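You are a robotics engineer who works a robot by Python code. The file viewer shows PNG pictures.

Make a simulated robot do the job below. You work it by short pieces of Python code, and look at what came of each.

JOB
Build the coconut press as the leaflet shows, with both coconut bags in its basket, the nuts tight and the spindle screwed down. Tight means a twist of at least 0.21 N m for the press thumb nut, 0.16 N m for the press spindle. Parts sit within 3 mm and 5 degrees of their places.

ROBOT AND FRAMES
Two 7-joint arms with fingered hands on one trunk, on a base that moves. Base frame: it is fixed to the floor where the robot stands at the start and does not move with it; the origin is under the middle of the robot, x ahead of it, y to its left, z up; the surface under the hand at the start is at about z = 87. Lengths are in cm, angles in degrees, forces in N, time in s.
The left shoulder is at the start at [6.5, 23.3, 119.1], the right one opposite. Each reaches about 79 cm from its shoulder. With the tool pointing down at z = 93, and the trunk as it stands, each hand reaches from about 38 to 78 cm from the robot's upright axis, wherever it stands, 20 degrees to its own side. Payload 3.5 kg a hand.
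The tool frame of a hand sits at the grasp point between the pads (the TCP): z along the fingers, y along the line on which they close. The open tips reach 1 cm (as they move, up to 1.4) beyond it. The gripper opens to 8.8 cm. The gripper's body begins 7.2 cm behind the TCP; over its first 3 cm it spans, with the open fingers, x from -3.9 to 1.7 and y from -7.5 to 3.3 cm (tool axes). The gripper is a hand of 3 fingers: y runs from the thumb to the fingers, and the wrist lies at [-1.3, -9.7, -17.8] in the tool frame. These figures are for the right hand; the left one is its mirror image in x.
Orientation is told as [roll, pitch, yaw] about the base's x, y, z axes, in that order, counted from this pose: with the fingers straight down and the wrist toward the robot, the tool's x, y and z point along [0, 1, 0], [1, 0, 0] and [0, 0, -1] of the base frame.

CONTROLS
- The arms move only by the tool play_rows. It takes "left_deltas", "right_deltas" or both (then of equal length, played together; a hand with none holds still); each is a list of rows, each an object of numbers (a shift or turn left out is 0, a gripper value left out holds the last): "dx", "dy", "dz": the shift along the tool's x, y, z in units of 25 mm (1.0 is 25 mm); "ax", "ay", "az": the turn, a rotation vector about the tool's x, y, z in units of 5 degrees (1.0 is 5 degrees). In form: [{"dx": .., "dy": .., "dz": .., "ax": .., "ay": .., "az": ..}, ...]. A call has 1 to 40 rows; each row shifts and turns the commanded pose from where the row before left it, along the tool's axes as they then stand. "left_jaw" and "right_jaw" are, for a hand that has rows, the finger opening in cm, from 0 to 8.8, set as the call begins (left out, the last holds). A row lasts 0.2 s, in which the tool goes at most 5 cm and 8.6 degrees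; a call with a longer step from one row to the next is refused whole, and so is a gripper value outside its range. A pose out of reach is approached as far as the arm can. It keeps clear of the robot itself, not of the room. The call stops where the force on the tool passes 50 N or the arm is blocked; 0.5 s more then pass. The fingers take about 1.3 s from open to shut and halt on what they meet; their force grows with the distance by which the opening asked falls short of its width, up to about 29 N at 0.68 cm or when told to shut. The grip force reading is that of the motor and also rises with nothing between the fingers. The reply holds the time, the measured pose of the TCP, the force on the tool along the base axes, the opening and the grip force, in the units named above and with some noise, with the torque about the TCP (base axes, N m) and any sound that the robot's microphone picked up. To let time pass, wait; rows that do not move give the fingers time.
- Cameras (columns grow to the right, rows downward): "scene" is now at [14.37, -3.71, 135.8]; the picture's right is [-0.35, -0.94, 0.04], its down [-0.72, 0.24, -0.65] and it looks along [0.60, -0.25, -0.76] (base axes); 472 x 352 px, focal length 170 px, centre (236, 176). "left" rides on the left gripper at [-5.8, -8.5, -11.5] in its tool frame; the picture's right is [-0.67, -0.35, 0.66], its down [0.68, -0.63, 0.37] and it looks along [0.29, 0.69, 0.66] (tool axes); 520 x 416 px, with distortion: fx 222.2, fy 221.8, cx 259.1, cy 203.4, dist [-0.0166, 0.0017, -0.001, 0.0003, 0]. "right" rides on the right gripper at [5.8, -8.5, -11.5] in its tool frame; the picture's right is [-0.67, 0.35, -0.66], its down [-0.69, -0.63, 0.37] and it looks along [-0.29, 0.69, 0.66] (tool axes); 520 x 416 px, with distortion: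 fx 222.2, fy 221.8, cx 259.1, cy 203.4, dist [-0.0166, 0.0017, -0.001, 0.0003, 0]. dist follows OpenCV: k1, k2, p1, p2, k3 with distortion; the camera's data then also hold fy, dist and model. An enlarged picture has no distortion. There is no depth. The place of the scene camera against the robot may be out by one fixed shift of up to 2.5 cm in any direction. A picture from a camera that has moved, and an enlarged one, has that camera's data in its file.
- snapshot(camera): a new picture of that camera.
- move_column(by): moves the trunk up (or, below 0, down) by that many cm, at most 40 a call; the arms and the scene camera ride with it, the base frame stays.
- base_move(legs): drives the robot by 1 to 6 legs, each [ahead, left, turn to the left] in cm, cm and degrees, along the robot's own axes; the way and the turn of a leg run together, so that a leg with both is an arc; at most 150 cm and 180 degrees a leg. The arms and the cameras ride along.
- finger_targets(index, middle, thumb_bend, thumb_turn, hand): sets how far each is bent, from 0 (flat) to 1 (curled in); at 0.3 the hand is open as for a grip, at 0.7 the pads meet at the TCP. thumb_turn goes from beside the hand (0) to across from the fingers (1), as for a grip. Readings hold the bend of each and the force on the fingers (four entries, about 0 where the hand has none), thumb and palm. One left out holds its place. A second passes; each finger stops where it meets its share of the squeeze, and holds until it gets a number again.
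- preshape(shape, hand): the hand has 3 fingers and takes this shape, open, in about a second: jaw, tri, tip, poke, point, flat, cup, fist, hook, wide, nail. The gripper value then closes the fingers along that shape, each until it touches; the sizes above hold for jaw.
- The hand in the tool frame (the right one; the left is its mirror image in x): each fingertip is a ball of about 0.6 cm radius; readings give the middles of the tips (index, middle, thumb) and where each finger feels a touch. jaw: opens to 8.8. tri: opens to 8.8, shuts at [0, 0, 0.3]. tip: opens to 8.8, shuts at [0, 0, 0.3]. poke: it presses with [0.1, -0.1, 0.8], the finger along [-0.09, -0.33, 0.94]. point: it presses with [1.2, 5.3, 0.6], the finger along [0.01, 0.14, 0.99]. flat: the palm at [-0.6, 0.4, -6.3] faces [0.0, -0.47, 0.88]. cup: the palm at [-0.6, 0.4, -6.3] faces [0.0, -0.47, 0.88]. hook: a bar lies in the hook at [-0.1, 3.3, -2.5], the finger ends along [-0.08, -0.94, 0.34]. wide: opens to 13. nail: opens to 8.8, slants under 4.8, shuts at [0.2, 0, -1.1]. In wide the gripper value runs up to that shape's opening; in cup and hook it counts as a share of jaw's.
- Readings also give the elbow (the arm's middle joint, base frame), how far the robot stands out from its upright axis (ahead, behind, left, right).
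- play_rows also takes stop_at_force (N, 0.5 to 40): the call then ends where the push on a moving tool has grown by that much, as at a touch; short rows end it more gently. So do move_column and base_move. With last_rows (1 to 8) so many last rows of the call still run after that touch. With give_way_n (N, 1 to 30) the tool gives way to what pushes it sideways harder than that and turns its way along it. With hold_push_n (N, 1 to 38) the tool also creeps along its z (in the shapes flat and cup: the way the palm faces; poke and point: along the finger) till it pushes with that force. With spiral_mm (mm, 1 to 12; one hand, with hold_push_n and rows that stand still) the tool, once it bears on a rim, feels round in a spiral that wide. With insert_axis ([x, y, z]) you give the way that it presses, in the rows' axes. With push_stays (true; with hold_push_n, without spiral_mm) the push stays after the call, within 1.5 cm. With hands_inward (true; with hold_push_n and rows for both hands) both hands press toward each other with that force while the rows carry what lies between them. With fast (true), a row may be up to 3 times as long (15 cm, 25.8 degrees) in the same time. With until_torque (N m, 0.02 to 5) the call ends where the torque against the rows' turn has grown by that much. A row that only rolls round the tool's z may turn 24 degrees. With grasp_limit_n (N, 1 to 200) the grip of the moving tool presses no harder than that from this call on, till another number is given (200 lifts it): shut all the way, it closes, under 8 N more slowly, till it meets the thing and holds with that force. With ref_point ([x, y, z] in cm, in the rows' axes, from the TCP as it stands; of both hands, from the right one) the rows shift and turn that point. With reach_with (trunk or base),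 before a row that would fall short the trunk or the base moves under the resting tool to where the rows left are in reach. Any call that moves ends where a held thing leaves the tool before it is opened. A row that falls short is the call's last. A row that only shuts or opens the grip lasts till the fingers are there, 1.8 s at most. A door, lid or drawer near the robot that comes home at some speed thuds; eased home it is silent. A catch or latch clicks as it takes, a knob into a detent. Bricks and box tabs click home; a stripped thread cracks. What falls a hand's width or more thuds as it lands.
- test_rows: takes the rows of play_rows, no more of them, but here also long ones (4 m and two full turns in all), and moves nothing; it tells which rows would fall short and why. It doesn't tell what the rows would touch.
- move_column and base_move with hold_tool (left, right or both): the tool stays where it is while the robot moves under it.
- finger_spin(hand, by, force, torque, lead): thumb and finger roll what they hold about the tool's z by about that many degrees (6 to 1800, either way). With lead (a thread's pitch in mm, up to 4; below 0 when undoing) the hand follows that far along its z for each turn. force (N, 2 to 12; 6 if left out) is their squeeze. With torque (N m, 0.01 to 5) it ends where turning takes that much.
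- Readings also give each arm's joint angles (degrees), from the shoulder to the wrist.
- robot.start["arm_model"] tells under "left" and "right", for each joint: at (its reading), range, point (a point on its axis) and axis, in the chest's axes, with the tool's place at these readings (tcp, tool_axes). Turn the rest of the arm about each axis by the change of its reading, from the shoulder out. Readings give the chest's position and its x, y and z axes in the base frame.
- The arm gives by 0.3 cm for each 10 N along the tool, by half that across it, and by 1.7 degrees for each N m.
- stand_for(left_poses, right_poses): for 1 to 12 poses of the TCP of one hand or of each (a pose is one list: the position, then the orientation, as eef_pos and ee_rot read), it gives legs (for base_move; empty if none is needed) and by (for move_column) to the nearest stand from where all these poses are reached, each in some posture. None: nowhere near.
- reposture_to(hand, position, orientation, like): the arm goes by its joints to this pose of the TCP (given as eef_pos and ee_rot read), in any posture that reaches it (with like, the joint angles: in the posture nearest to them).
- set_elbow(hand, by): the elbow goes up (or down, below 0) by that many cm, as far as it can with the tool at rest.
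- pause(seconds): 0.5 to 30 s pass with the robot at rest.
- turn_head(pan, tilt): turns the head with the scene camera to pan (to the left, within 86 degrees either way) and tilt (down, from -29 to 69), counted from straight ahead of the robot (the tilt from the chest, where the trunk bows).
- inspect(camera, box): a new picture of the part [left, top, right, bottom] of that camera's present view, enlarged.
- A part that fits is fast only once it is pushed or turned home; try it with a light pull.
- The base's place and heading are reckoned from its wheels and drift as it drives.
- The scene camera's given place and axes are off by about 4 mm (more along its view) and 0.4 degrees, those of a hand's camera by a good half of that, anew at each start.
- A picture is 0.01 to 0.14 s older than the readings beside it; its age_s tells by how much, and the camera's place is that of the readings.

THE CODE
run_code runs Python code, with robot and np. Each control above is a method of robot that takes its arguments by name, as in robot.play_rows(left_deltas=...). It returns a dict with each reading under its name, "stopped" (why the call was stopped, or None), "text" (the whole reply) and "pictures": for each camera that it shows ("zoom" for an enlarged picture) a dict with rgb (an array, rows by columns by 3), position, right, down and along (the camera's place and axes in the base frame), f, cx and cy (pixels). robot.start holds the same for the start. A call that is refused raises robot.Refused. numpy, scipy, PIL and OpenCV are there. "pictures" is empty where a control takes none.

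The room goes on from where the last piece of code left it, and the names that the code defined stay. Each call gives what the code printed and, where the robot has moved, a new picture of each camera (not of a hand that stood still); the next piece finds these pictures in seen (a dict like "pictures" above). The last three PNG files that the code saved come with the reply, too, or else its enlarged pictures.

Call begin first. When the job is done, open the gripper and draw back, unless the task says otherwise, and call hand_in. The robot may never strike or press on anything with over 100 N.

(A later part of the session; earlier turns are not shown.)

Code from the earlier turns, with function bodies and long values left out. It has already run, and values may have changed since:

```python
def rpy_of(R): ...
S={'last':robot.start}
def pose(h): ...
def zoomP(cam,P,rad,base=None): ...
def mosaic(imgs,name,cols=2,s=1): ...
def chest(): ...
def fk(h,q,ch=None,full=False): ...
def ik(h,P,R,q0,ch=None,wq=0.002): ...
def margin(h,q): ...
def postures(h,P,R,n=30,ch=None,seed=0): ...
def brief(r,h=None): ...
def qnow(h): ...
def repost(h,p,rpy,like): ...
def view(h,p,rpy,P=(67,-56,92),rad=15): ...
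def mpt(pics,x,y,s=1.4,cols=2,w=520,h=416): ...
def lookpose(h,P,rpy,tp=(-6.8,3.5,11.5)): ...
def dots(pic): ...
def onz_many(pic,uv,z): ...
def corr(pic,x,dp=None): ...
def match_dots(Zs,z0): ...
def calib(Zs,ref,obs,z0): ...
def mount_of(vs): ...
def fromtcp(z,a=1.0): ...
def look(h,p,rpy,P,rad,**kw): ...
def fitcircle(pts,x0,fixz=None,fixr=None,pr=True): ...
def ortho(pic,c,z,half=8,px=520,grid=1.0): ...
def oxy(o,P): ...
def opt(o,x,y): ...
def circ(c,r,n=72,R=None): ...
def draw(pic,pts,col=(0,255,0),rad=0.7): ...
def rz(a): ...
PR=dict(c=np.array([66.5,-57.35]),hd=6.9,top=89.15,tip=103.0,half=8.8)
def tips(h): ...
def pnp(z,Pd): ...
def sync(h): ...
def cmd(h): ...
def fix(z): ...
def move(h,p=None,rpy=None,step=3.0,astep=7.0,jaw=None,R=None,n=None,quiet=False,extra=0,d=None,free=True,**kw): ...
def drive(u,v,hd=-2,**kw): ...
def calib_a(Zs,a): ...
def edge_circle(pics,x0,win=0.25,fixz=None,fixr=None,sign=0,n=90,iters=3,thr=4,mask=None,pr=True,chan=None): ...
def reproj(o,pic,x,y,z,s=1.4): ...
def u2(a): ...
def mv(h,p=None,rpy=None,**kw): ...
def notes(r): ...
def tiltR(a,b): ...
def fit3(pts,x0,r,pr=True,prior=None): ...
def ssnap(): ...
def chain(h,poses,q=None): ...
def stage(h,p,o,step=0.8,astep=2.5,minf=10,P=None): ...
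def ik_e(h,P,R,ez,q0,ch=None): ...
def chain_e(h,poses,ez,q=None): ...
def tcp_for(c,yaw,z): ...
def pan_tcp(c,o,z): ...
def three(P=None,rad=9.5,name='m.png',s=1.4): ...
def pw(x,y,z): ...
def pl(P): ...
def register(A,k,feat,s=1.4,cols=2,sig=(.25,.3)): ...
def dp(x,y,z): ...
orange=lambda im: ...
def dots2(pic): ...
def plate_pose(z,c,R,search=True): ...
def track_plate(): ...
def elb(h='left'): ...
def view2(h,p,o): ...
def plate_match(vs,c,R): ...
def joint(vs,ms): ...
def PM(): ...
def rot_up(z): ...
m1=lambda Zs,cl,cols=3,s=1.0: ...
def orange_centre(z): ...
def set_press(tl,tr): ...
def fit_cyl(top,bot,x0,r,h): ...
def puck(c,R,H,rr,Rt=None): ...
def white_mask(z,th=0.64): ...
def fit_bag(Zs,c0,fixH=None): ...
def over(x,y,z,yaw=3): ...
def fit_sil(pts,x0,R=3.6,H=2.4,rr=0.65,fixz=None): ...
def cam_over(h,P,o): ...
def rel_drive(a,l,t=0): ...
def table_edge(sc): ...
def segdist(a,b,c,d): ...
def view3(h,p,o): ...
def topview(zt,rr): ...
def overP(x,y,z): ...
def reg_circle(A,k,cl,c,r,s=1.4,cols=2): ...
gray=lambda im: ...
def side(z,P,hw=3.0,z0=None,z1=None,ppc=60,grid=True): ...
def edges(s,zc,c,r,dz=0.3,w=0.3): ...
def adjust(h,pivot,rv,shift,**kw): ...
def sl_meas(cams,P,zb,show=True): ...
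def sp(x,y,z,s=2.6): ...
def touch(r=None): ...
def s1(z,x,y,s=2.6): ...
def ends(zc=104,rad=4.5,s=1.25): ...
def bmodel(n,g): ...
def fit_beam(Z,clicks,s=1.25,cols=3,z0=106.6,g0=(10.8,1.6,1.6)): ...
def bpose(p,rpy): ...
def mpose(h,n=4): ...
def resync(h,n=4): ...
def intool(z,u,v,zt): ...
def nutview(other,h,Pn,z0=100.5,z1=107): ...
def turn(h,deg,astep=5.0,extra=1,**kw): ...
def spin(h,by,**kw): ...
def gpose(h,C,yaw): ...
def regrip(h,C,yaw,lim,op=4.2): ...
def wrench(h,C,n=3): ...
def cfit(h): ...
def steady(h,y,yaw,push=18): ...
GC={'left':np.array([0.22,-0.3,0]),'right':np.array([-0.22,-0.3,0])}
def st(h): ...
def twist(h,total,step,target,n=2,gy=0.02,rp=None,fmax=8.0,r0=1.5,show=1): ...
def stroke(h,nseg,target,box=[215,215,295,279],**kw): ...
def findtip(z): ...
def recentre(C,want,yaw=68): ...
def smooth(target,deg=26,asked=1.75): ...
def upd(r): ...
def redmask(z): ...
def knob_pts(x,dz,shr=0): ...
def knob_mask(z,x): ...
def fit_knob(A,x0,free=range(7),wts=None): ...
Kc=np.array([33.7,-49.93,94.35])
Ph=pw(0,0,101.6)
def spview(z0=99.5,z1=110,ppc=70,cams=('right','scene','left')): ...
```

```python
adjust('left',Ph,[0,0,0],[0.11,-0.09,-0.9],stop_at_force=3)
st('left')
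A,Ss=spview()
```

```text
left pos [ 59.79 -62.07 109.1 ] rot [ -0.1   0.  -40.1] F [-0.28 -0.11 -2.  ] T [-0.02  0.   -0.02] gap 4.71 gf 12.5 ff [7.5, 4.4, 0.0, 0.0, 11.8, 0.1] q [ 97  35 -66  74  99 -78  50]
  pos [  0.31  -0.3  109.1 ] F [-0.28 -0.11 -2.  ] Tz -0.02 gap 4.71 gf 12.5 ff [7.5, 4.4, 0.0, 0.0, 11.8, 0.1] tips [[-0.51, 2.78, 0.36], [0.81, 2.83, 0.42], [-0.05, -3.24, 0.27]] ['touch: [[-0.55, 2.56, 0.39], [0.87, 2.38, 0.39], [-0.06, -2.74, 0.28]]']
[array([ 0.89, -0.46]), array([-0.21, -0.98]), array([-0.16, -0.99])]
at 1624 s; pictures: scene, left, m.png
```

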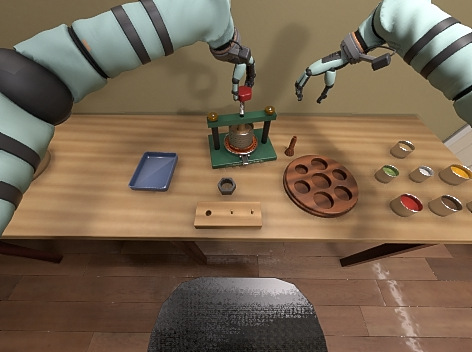

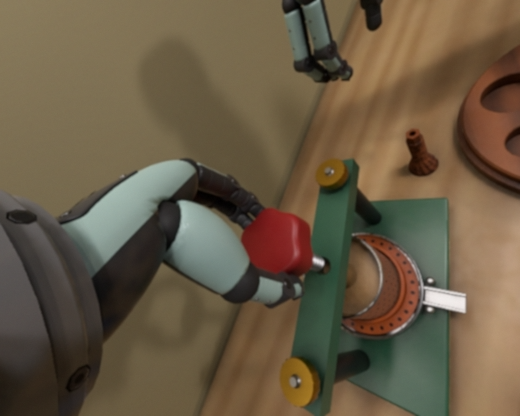

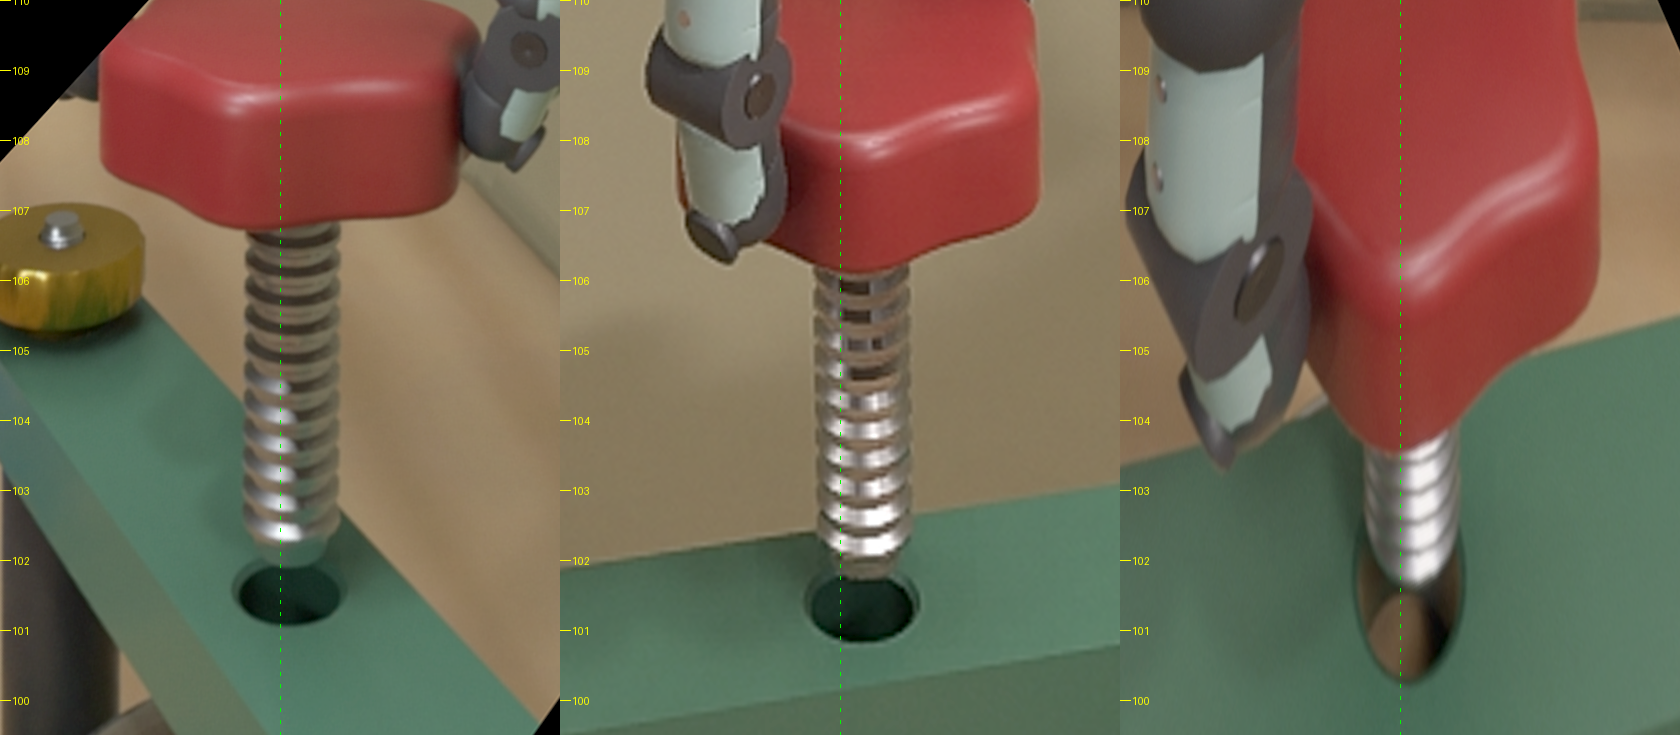

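```python
r=move('left',d=[0,0,-1.0],step=0.12,extra=3,stop_at_force=2,free=False)
st('left')
A,Ss=spview()
```

```text
left pos [ 59.68 -61.92 108.14] rot [ -0.1   0.  -40.1] F [-0.16  0.15 -2.9 ] T [0.01 0.01 0.01] gap 4.74 gf 12.1 ff [6.9, 3.7, 0.0, 0.0, 11.9, 0.0] q [ 96  34 -66  74  98 -77  50]
STOPPED stopped in row 11 (left hand): the force on the tool changed by as much as was asked; the commanded pose now l
  pos [  0.21  -0.14 108.14] F [-0.16  0.15 -2.9 ] Tz 0.01 gap 4.74 gf 12.1 ff [6.9, 3.7, 0.0, 0.0, 11.9, 0.0] tips [[-0.54, 2.84, 0.32], [0.93, 2.71, 0.35], [-0.1, -3.31, 0.28]] ['touch: [[-0.58, 2.5, 0.44], [0.84, 2.31, 0.29], [-0.05, -2.86, 0.29]]']
[array([ 0.89, -0.46]), array([-0.21, -0.98]), array([-0.18, -0.98])]
at 1627 s; pictures: scene, left, m.png
```

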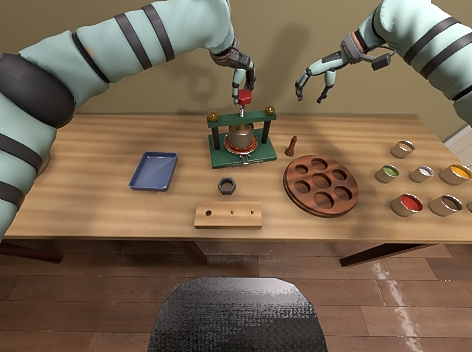

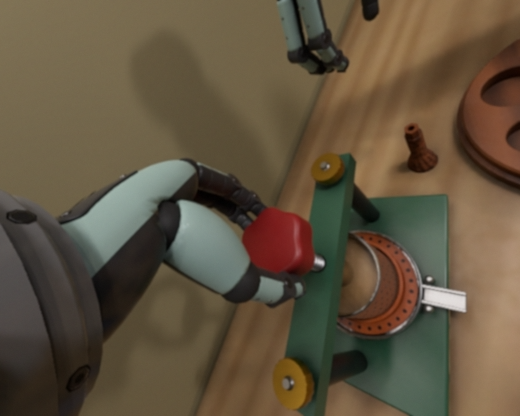

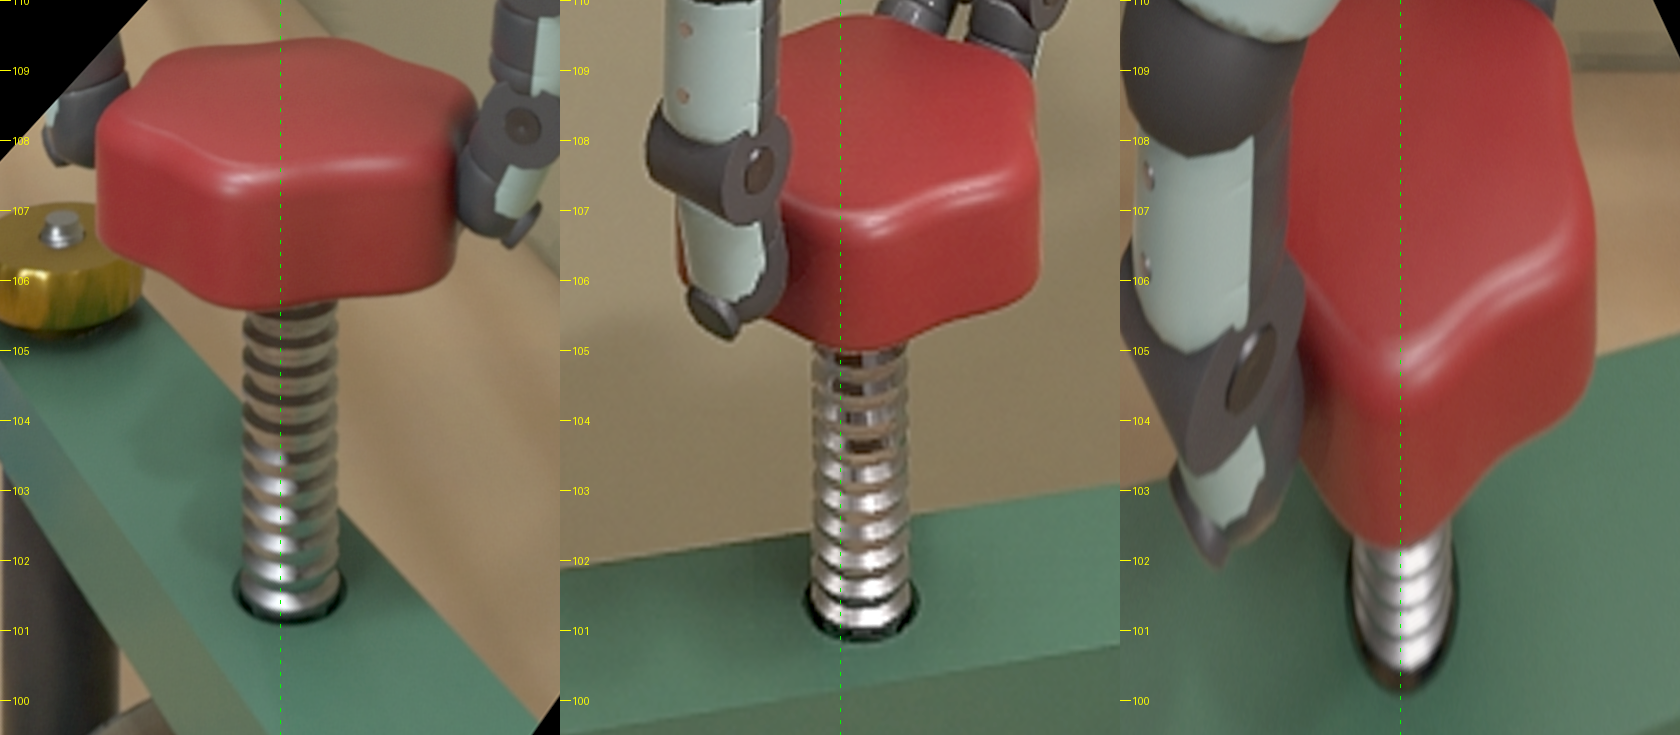

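```python
print(wrench('left',None,3))
r=move('left',d=[0,0,-1.0],step=0.1,extra=3,stop_at_force=2.5,free=False)
st('left'); print(wrench('left',None,3))
A,Ss=spview()
```

```text
(array([-0.82,  1.33, -2.6 ]), array([-0.  , -0.01,  0.01]))
left pos [ 59.69 -61.93 108.13] rot [ -0.1   0.  -40.1] F [-1.74  0.1  -0.7 ] T [-0.02  0.02  0.02] gap 4.75 gf 12.3 ff [7.2, 4.1, 0.1, 0.1, 12.5, 0.1] q [ 96  34 -66  74  98 -77  50]
STOPPED stopped in row 4 (left hand): the force on the tool changed by as much as was asked; the commanded pose now li
  pos [  0.22  -0.15 108.13] F [-1.74  0.1  -0.7 ] Tz 0.02 gap 4.75 gf 12.3 ff [7.2, 4.1, 0.1, 0.1, 12.5, 0.1] tips [[-0.54, 2.84, 0.32], [0.93, 2.71, 0.35], [-0.1, -3.31, 0.28]] ['touch: [[-0.56, 2.42, 0.4], [0.81, 2.34, 0.27], [-0.07, -2.8, 0.37]]']
(array([-1.44,  0.14, -0.07]), array([-0.  , -0.01, -0.01]))
[array([ 0.89, -0.46]), array([-0.21, -0.98]), array([-0.17, -0.98])]
at 1630 s; pictures: scene, m.png
```

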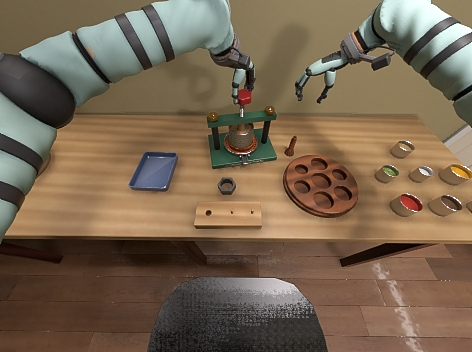

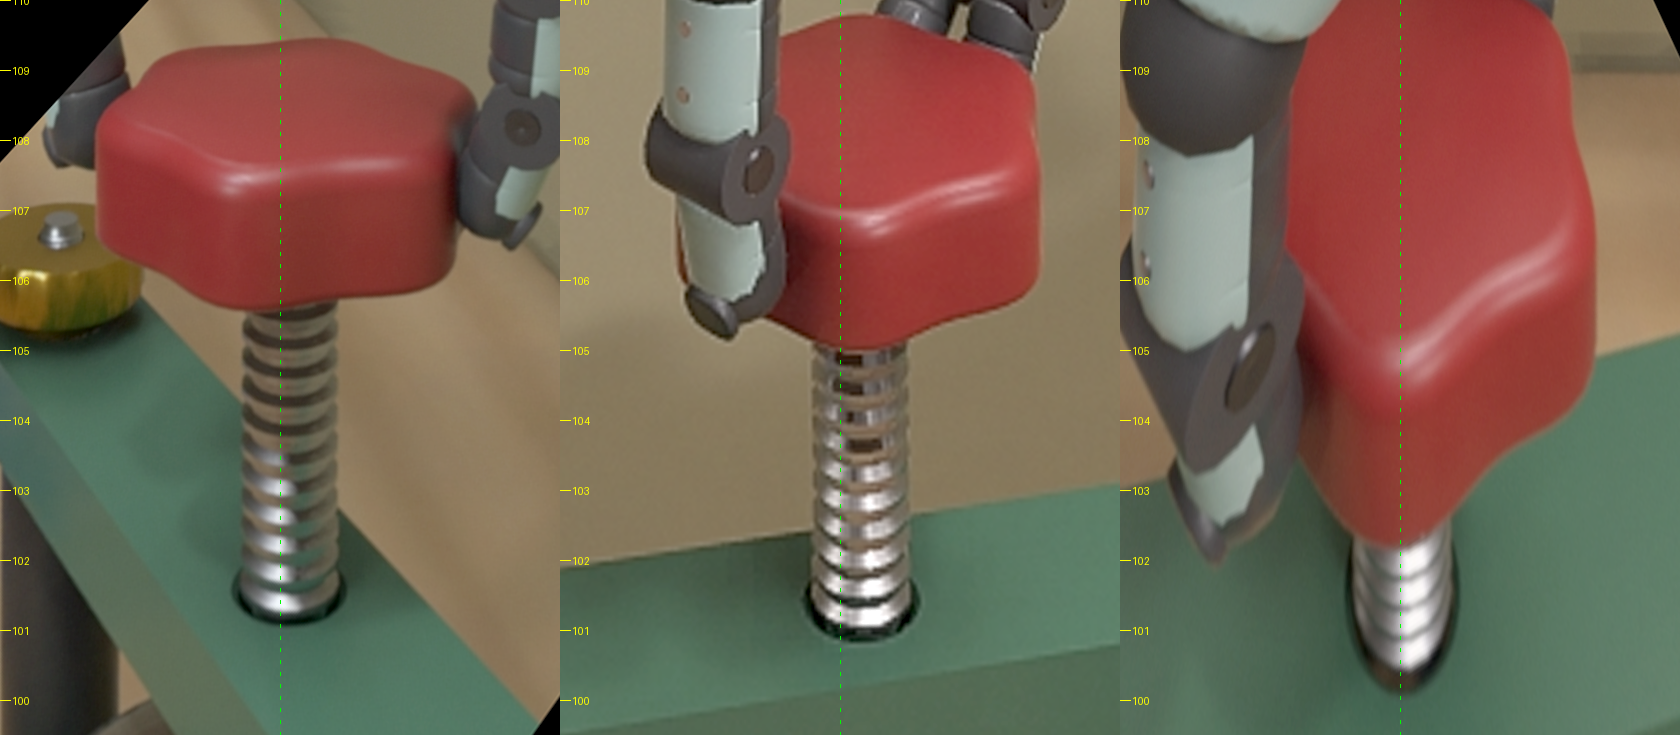

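```python
rp=[float(x) for x in GC['left']]
r=turn('left',50,astep=4,extra=1,hold_push_n=2,until_torque=0.15,ref_point=rp)
st('left'); print(wrench('left',None,3))
A,Ss=spview()
```

```text
left pos [ 59.69 -62.01 108.1 ] rot [ -0.3   0.1 -90.3] F [-0.83 -2.34  0.8 ] T [-0.02  0.    0.03] gap 4.74 gf 11.9 ff [8.1, 5.1, 0.0, 0.0, 10.7, 0.1] q [ 94  23 -49  45 127 -95 -17]
turned 50.2
  pos [  0.21  -0.23 108.1 ] F [-0.83 -2.34  0.8 ] Tz 0.03 gap 4.74 gf 11.9 ff [8.1, 5.1, 0.0, 0.0, 10.7, 0.1] tips [[-0.45, 2.93, 0.31], [0.93, 2.71, 0.35], [-0.06, -3.12, 0.33]] ['touch: [[-0.52, 2.51, 0.3], [0.85, 2.42, 0.31], [-0.06, -2.83, 0.29]]']
(array([-0.46, -1.06,  0.87]), array([-0.01, -0.  ,  0.03]))
[array([ 0.89, -0.46]), array([-0.21, -0.98]), array([-0.87, -0.48])]
at 1634 s; pictures: scene, left, m.png
```

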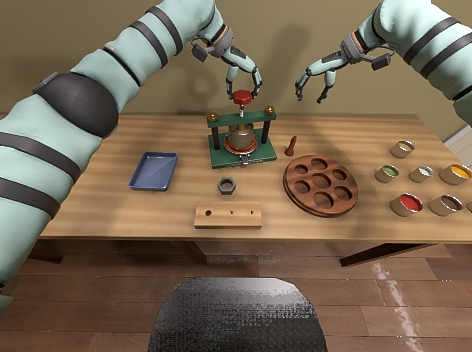

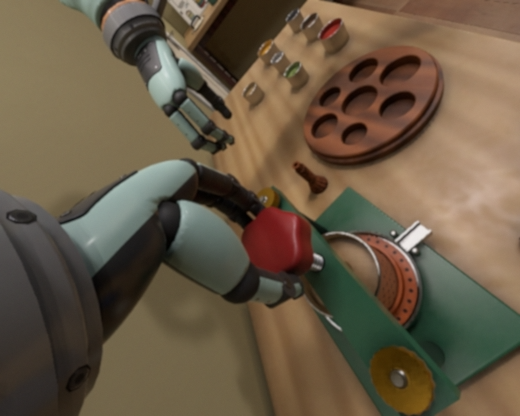

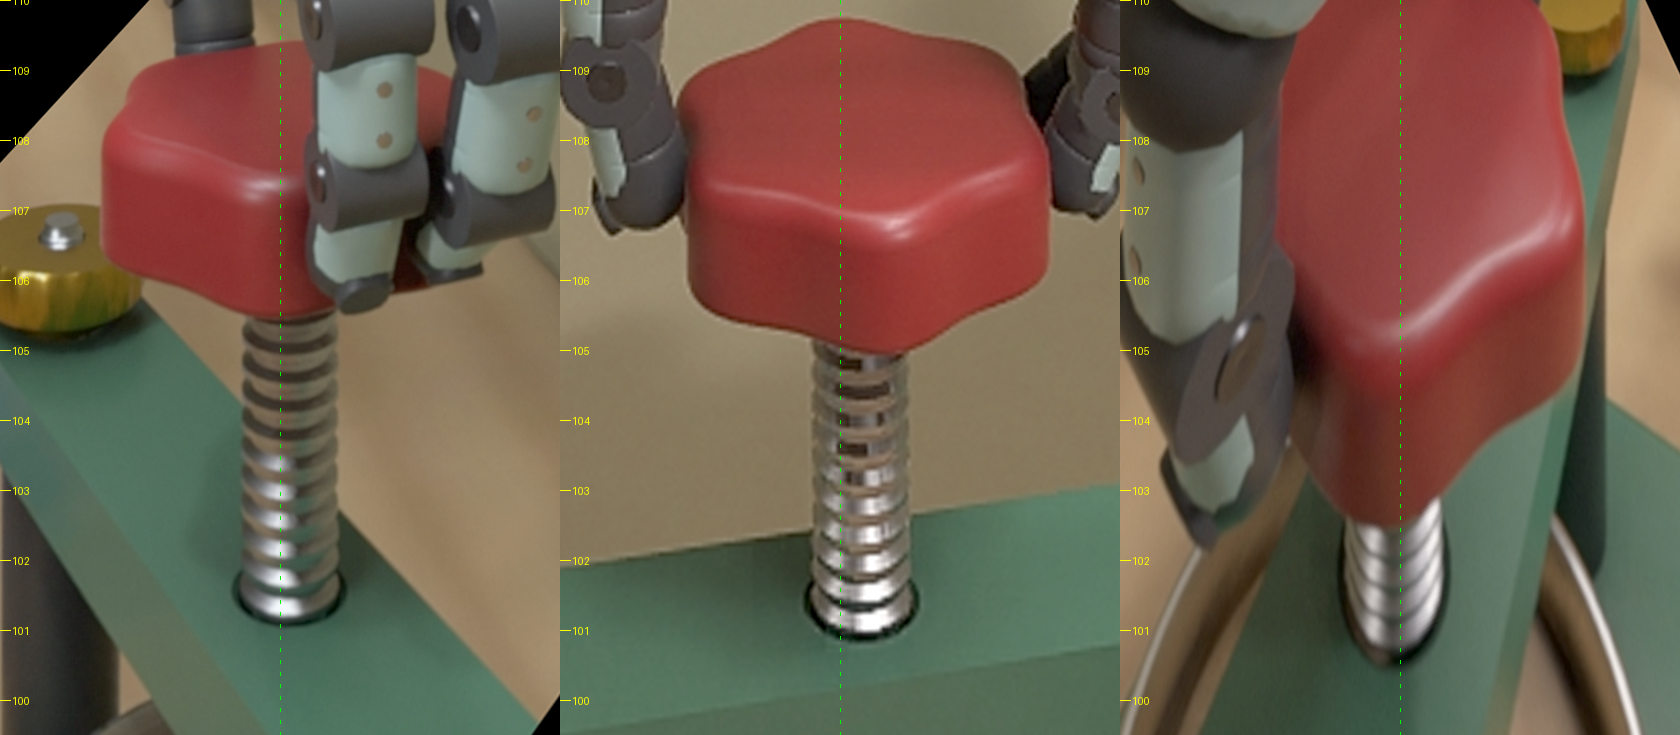

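```python
p0=pose('left')[0].copy()
for k in range(3):
    r=move('left',d=[0,0,0.07],n=1,extra=2,free=False,quiet=True)
    F,T=wrench('left',None,2); print(pose('left')[0],F)
    if F[2]<-5: break
move('left',p0,n=1,extra=2,free=False); print(wrench('left',None,2))
A,Ss=spview()
```

```text
[ 59.69 -62.03 108.12] [-0.24 -0.36 -1.15]
[ 59.71 -62.04 108.15] [-0.71  0.91 -3.25]
[ 59.71 -62.04 108.15] [-0.6  0.9 -3.4]
left pos [ 59.7  -62.04 108.11] rot [ -0.3   0.1 -90.3] F [-0.89  0.95  0.1 ] T [0.   0.02 0.01] gap 4.69 gf 11.8 ff [7.2, 4.3, 0.1, 0.0, 11.9, 0.0] q [ 94  23 -49  45 127 -95 -17]
(array([-0.7 ,  0.16,  0.45]), array([0., 0., 0.]))
[array([ 0.89, -0.46]), array([-0.21, -0.98]), array([-0.87, -0.49])]
at 1639 s; pictures: scene, m.png
```

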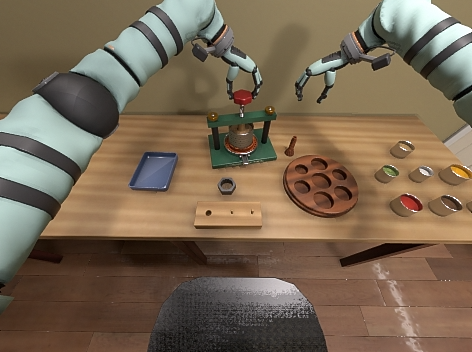

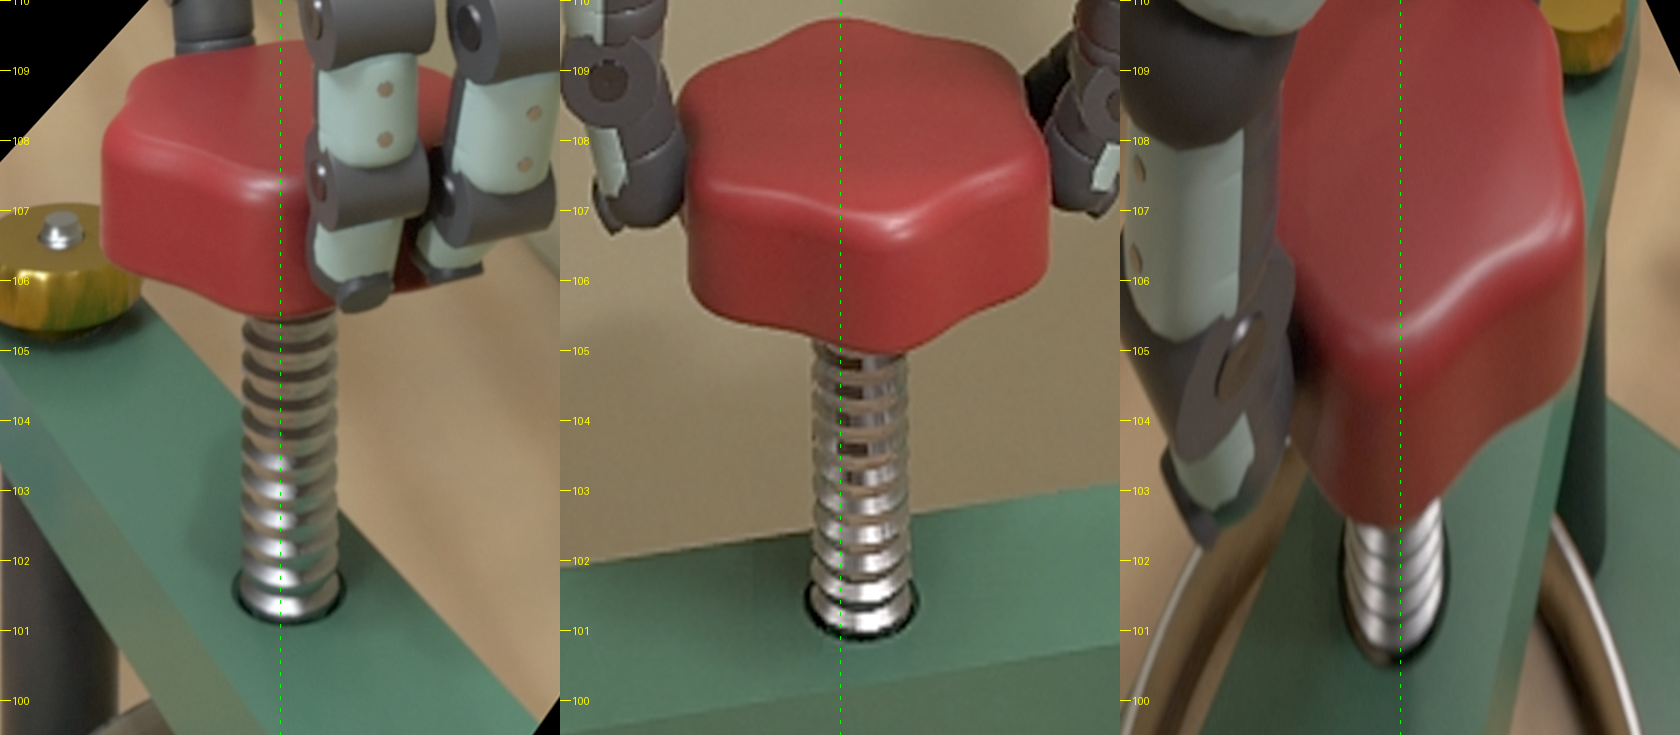

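```python
p0=pose('left')[0].copy()
for k in range(4):
    r=move('left',d=[0,0,0.1],n=1,extra=2,free=False,quiet=True)
    F,T=wrench('left',None,2); print(pose('left')[0],F)
    if F[2]<-5.5: break
move('left',p0,n=1,extra=2,free=False); print(wrench('left',None,2))
A,Ss=spview()
```

```text
[ 59.7  -62.02 108.13] [-0.93 -1.09 -1.25]
[ 59.67 -62.04 108.15] [-1.23 -1.85 -3.75]
[ 59.64 -62.03 108.19] [-0.36 -1.9  -6.55]
left pos [ 59.64 -62.05 108.1 ] rot [ -0.3   0.1 -90.3] F [ 0.22 -0.02  1.9 ] T [-0.02 -0.01  0.04] gap 4.68 gf 11.4 ff [7.5, 4.6, 0.0, 0.0, 12.1, 0.0] q [ 94  23 -49  45 127 -95 -17]
(array([-0.45, -0.22,  1.15]), array([-0.02,  0.  ,  0.  ]))
[array([ 0.89, -0.46]), array([-0.21, -0.98]), array([-0.87, -0.49])]
at 1645 s; pictures: scene, m.png
```

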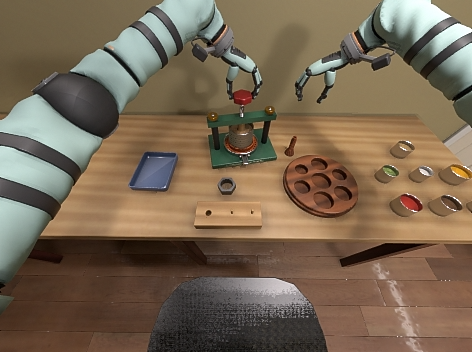

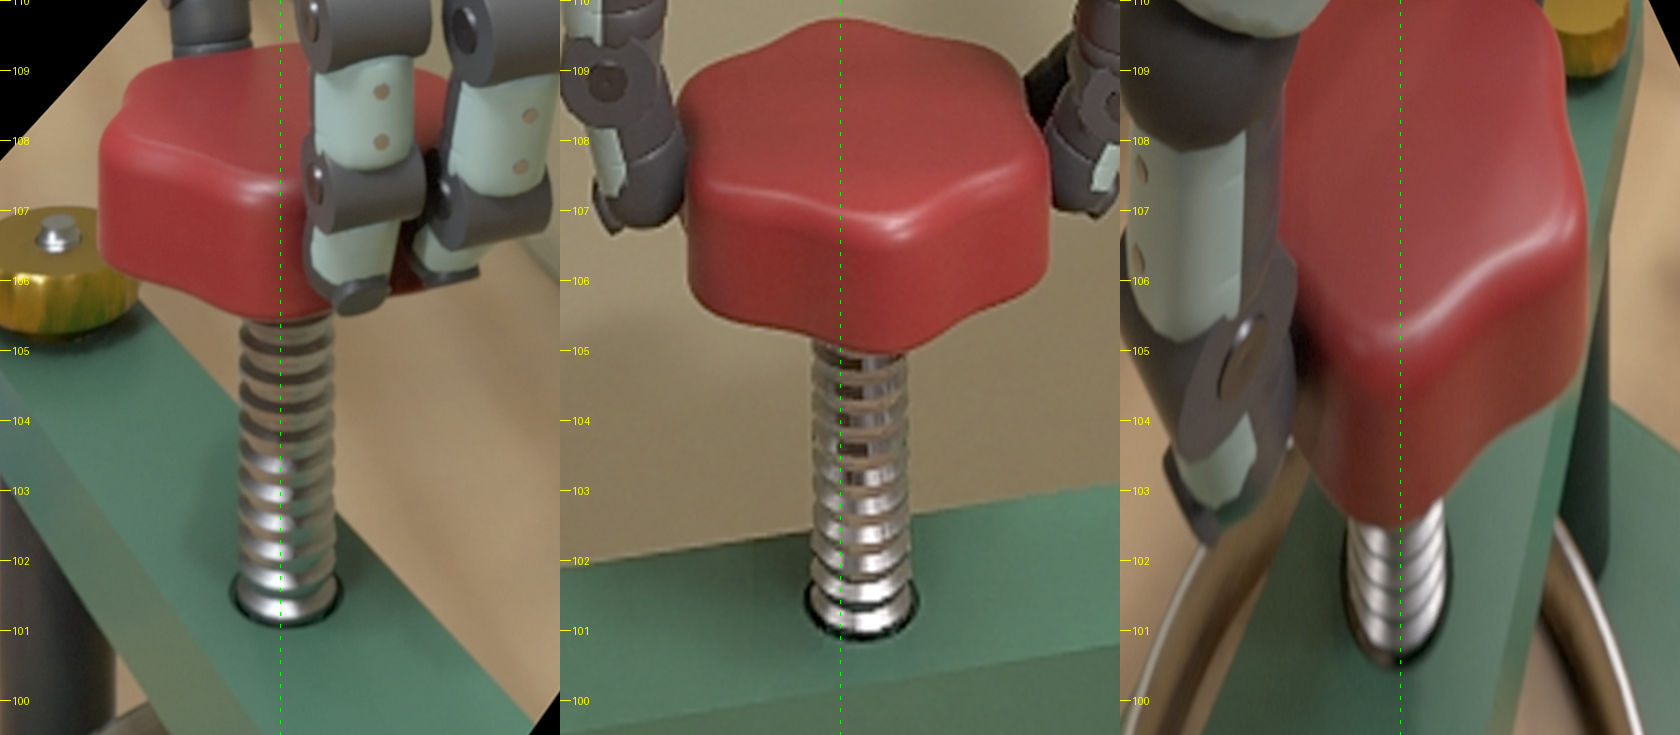

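```python
P,R=pose('left'); CS=P+R@GC['left']; print(CS, pl(CS))
TOT={'deg':50.0,'z0':108.14}
def sstroke(h='left',y0=0,deg=88,lim=10,ut=0.12,op=6.8,verbose=True,pitch=0.4):
    global CS
    r=move(h,jaw=op,n=1,extra=2,free=False,quiet=True); sync(h)
    C=np.array([CS[0],CS[1],TOT['z0']-TOT['deg']/360*pitch])
    ya=rpy_of(cmd(h)[1])[2]; n=max(1,int(np.ceil(abs(y0-ya)/7)))
    r=move(h,gpose(h,C,y0),[0,0,y0],n=n,extra=2,stop_at_force=5,quiet=True)
    if r['stopped']: print('stopped on the way back',r['stopped']); return False
    e=gpose(h,C,y0)-pose(h)[0]
    if np.linalg.norm(e)>0.08: move(h,d=e*0.8,n=1,extra=2,free=False,quiet=True)
    r=move(h,jaw=0,n=1,extra=3,grasp_limit_n=lim,free=False,quiet=True)
    F0,T0=wrench(h,None,1); ya=rpy_of(pose(h)[1])[2]; g0=S['last'][h+'_finger_gap']; tp0=np.array(S['last'][h+'_fingertips'])
    n=int(np.ceil(deg/4)); rows=[{'az':deg/n/5,'dz':deg/n/360*pitch/2.5}]*n
    r=upd(robot.play_rows(**{h+'_deltas':rows},until_torque=ut,ref_point=[float(x) for x in GC[h]])); notes(r); stp=r['stopped']
    F1,T1=wrench(h,None,2); yb=rpy_of(pose(h)[1])[2]; sync(h)
    TOT['deg']+=ya-yb; r=S['last']; tp1=np.array(r[h+'_fingertips'])
    print(f"tot {TOT['deg']:.0f} d {ya-yb:.0f} z {pose(h)[0][2]:.2f} F0",np.round(F0,1),'F1',np.round(F1,1),'Tz',round(T1[2],3),'gap',g0,r[h+'_finger_gap'],'tipx',tp0[:,0],tp1[:,0],'y',tp0[:,1],tp1[:,1],'ff',r[h+'_finger forces'][:2],r[h+'_finger forces'][4])
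    return (not stp) and np.linalg.norm(F1)<7 and abs(T1[2])<ut
ok=sstroke()
A,Ss=spview()
```

```text
[ 59.69 -61.87 108.1 ] [  0.22  -0.09 108.1 ]
tot 138 d 88 z 108.11 F0 [ 0.4  0.8 -1.1] F1 [-4.4  0.3 -0.6] Tz 0.027 gap 4.74 4.58 tipx [-0.45  0.89 -0.01] [-0.51  0.89 -0.04] y [ 2.74  2.63 -3.42] [ 2.67  2.63 -3.46] ff [5.9, 2.7] 9.4
[array([ 0.89, -0.46]), array([-0.21, -0.98]), array([-0.84, -0.54])]
at 1658 s; pictures: scene, m.png
```

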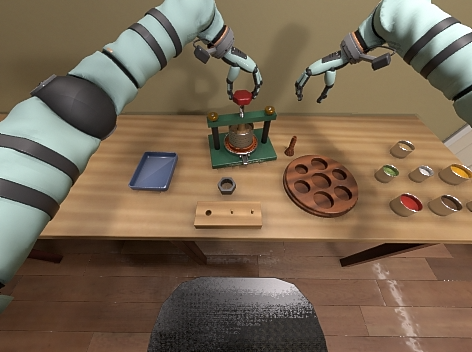

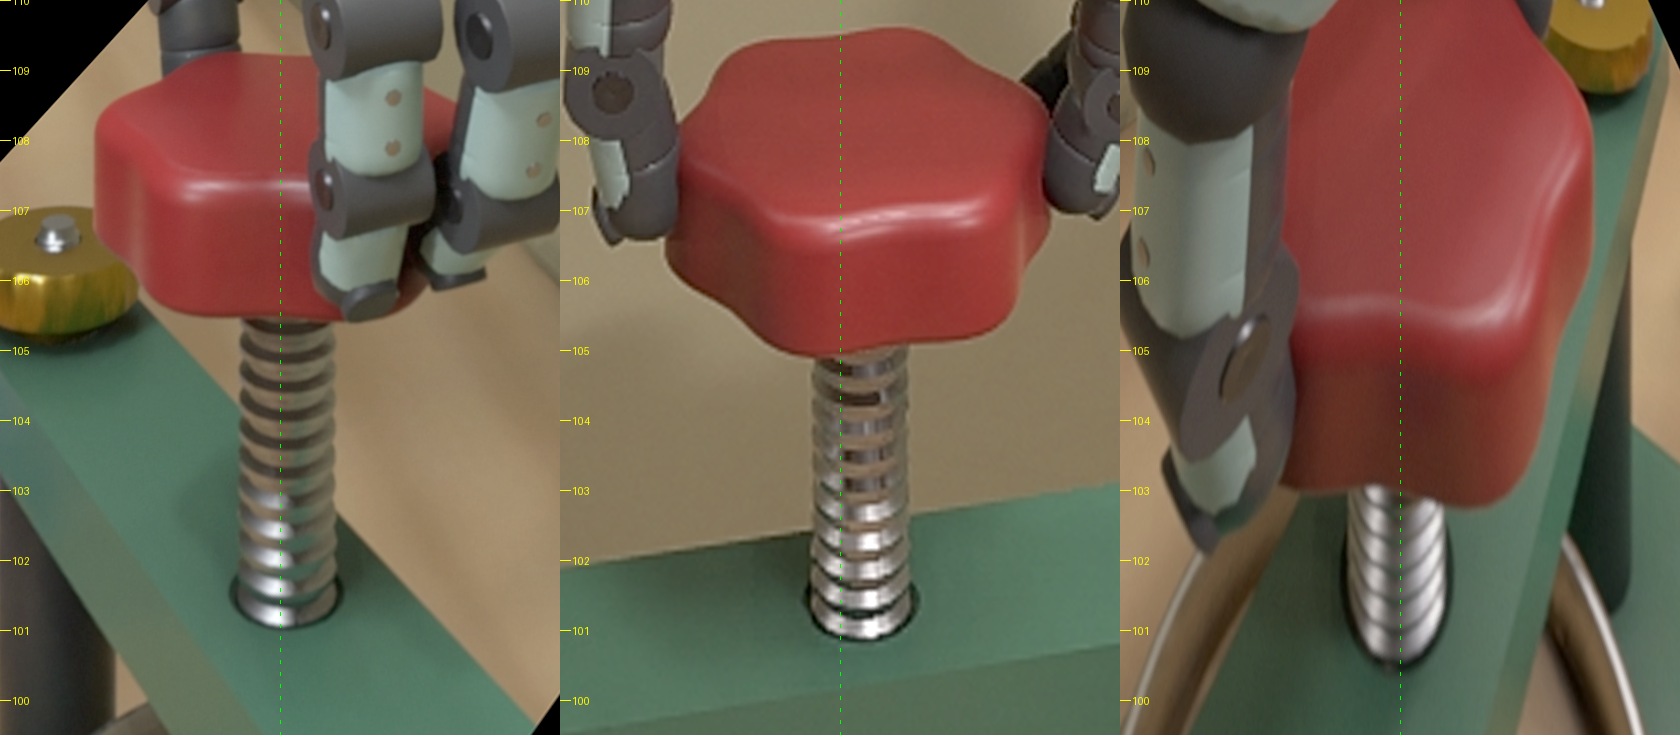

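```python
CS=np.array([59.56,-61.87,108.1])
for i in range(3):
    ok=sstroke()
    if not ok: break
A,Ss=spview()
```

```text
tot 226 d 88 z 108.11 F0 [0.  0.  0.4] F1 [ 0.8 -0.  -0.1] Tz 0.021 gap 4.72 4.72 tipx [-0.54  0.94 -0.02] [-0.56  0.94  0.01] y [ 2.79  2.8  -3.29] [ 2.67  2.8  -3.22] ff [5.9, 4.1] 9.6
tot 314 d 88 z 107.76 F0 [0.5 0.2 0. ] F1 [-0.5 -2.2  0.2] Tz 0.01 gap 4.7 4.64 tipx [-0.65  0.88  0.01] [-0.54  1.05 -0.06] y [ 2.69  2.7  -3.38] [ 2.69  2.7  -3.4 ] ff [6.5, 4.3] 8.6
tot 402 d 88 z 107.72 F0 [ 0.5 -0.3  0.3] F1 [-0.4  0.1 -0.4] Tz 0.019 gap 4.89 4.76 tipx [-0.54  0.92 -0.02] [-0.54  0.92 -0.02] y [ 2.76  2.78 -3.28] [ 2.76  2.78 -3.28] ff [4.8, 3.9] 9.0
[array([ 0.89, -0.46]), array([-0.21, -0.98]), array([-0.83, -0.55])]
at 1699 s; pictures: scene, left, m.png
```

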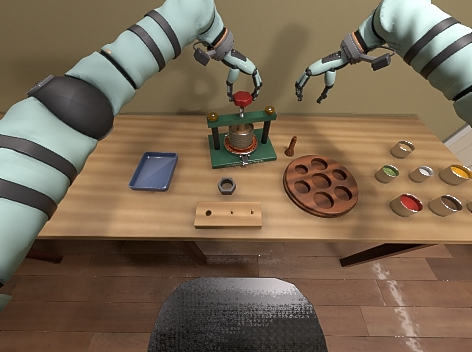

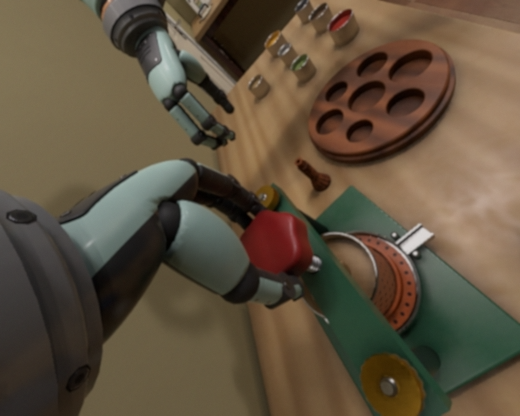

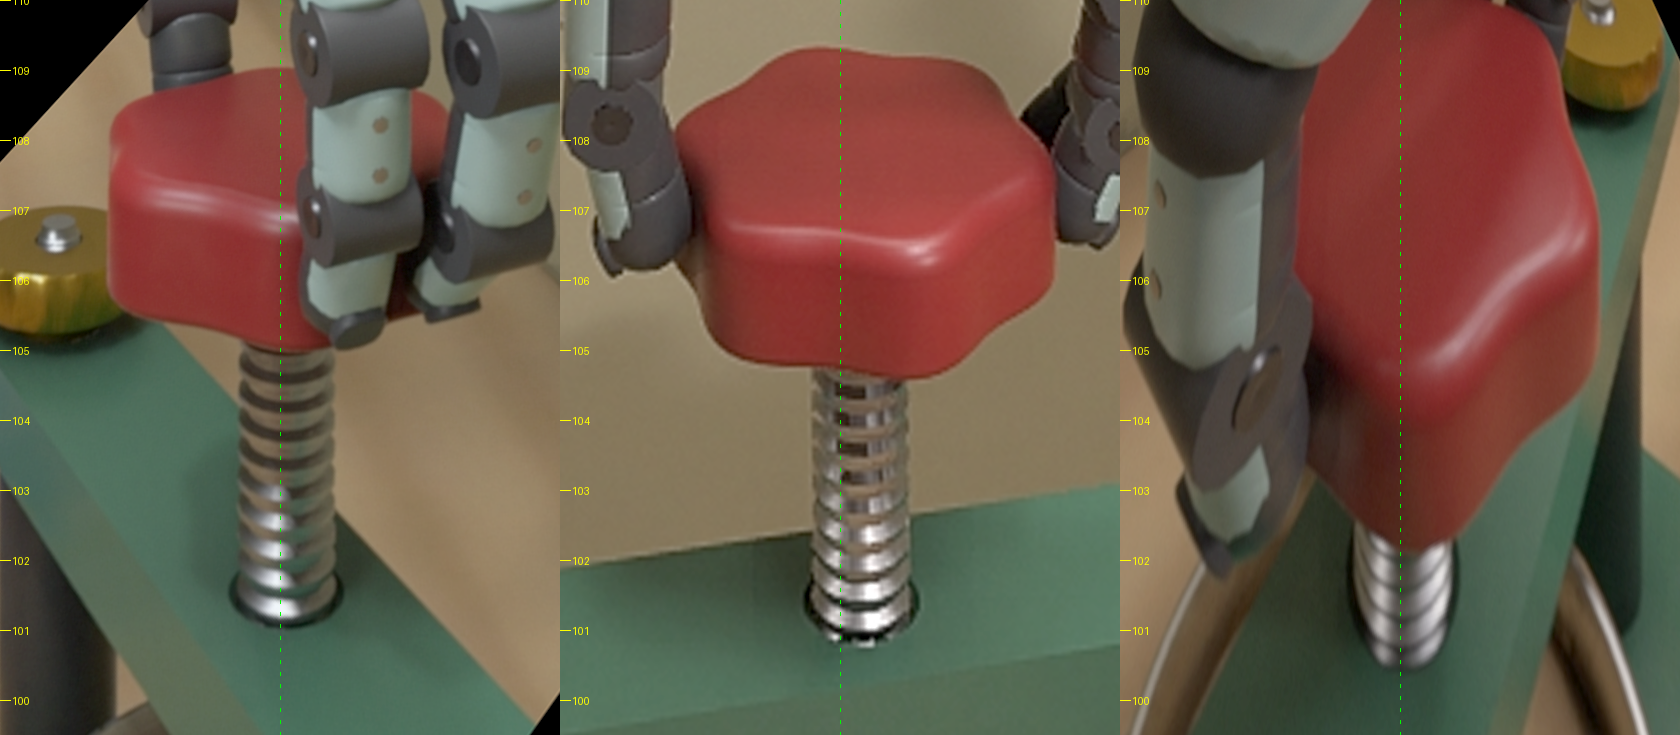

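```python
for i in range(8):
    ok=sstroke()
    if not ok: break
A,Ss=spview(97,109,62)
```

```text
tot 490 d 88 z 107.50 F0 [1.7 0.3 0.6] F1 [-0.7 -2.   0. ] Tz 0.035 gap 4.76 4.93 tipx [-0.44  0.84 -0.04] [-0.44  0.97 -0.04] y [ 2.62  2.67 -3.4 ] [ 2.62  2.56 -3.4 ] ff [5.8, 4.2] 7.3
tot 578 d 88 z 107.58 F0 [4.1 1.  0.5] F1 [-1.  -3.8  1. ] Tz 0.035 gap 5.01 4.73 tipx [-0.52  0.92  0.04] [-0.54  0.93 -0.05] y [ 2.64  2.54 -3.5 ] [ 2.67  2.45 -3.47] ff [6.6, 5.1] 7.7
tot 665 d 88 z 107.41 F0 [ 1.4 -0.3 -0.2] F1 [-4.5 -2.2 -0.2] Tz 0.028 gap 4.78 4.93 tipx [-0.45  1.07 -0.05] [-0.62  0.94 -0.04] y [ 2.71  2.67 -3.42] [ 2.59  2.56 -3.39] ff [6.0, 3.9] 8.0
tot 753 d 88 z 107.35 F0 [1.7 0.6 0. ] F1 [-0.8 -1.7  0.1] Tz 0.024 gap 4.81 4.71 tipx [-0.61  0.95  0.08] [-0.54  0.93  0.02] y [ 2.72  2.65 -3.49] [ 2.81  2.68 -3.25] ff [6.7, 3.5] 8.0
tot 841 d 88 z 107.22 F0 [-0.1  0.6  0. ] F1 [-2.9 -1.4  0.1] Tz 0.021 gap 4.83 4.66 tipx [-0.6   0.9   0.07] [-0.49  0.88 -0.1 ] y [ 2.69  2.71 -3.41] [ 2.74  2.63 -3.34] ff [6.9, 3.4] 8.5
tot 929 d 88 z 107.06 F0 [ 0.2 -0.3  0. ] F1 [ 3.  -0.1 -0.6] Tz 0.025 gap 4.77 4.75 tipx [-0.47  0.93 -0.06] [-0.48  0.91 -0.06] y [ 2.76  2.76 -3.32] [ 2.71  2.85 -3.32] ff [5.8, 3.8] 9.3
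tot 1017 d 88 z 107.03 F0 [0.7 0.1 0.8] F1 [-2.7  0.9  0.3] Tz 0.02 gap 4.72 4.64 tipx [-0.51  0.98  0.04] [-0.54  0.95 -0.1 ] y [ 2.75  2.78 -3.26] [ 2.67  2.76 -3.43] ff [6.2, 3.6] 10.4
tot 1106 d 88 z 106.98 F0 [2.1 0.5 0.2] F1 [ 3.6 -2.7  0.3] Tz 0.042 gap 4.77 4.69 tipx [-0.55  0.97 -0.01] [-0.45  0.97  0.03] y [ 2.91  2.8  -3.3 ] [ 2.96  2.83 -3.14] ff [6.8, 4.3] 8.2
[array([ 0.89, -0.46]), array([-0.21, -0.98]), array([-0.85, -0.53])]
at 1807 s; pictures: scene, left, m.png
```

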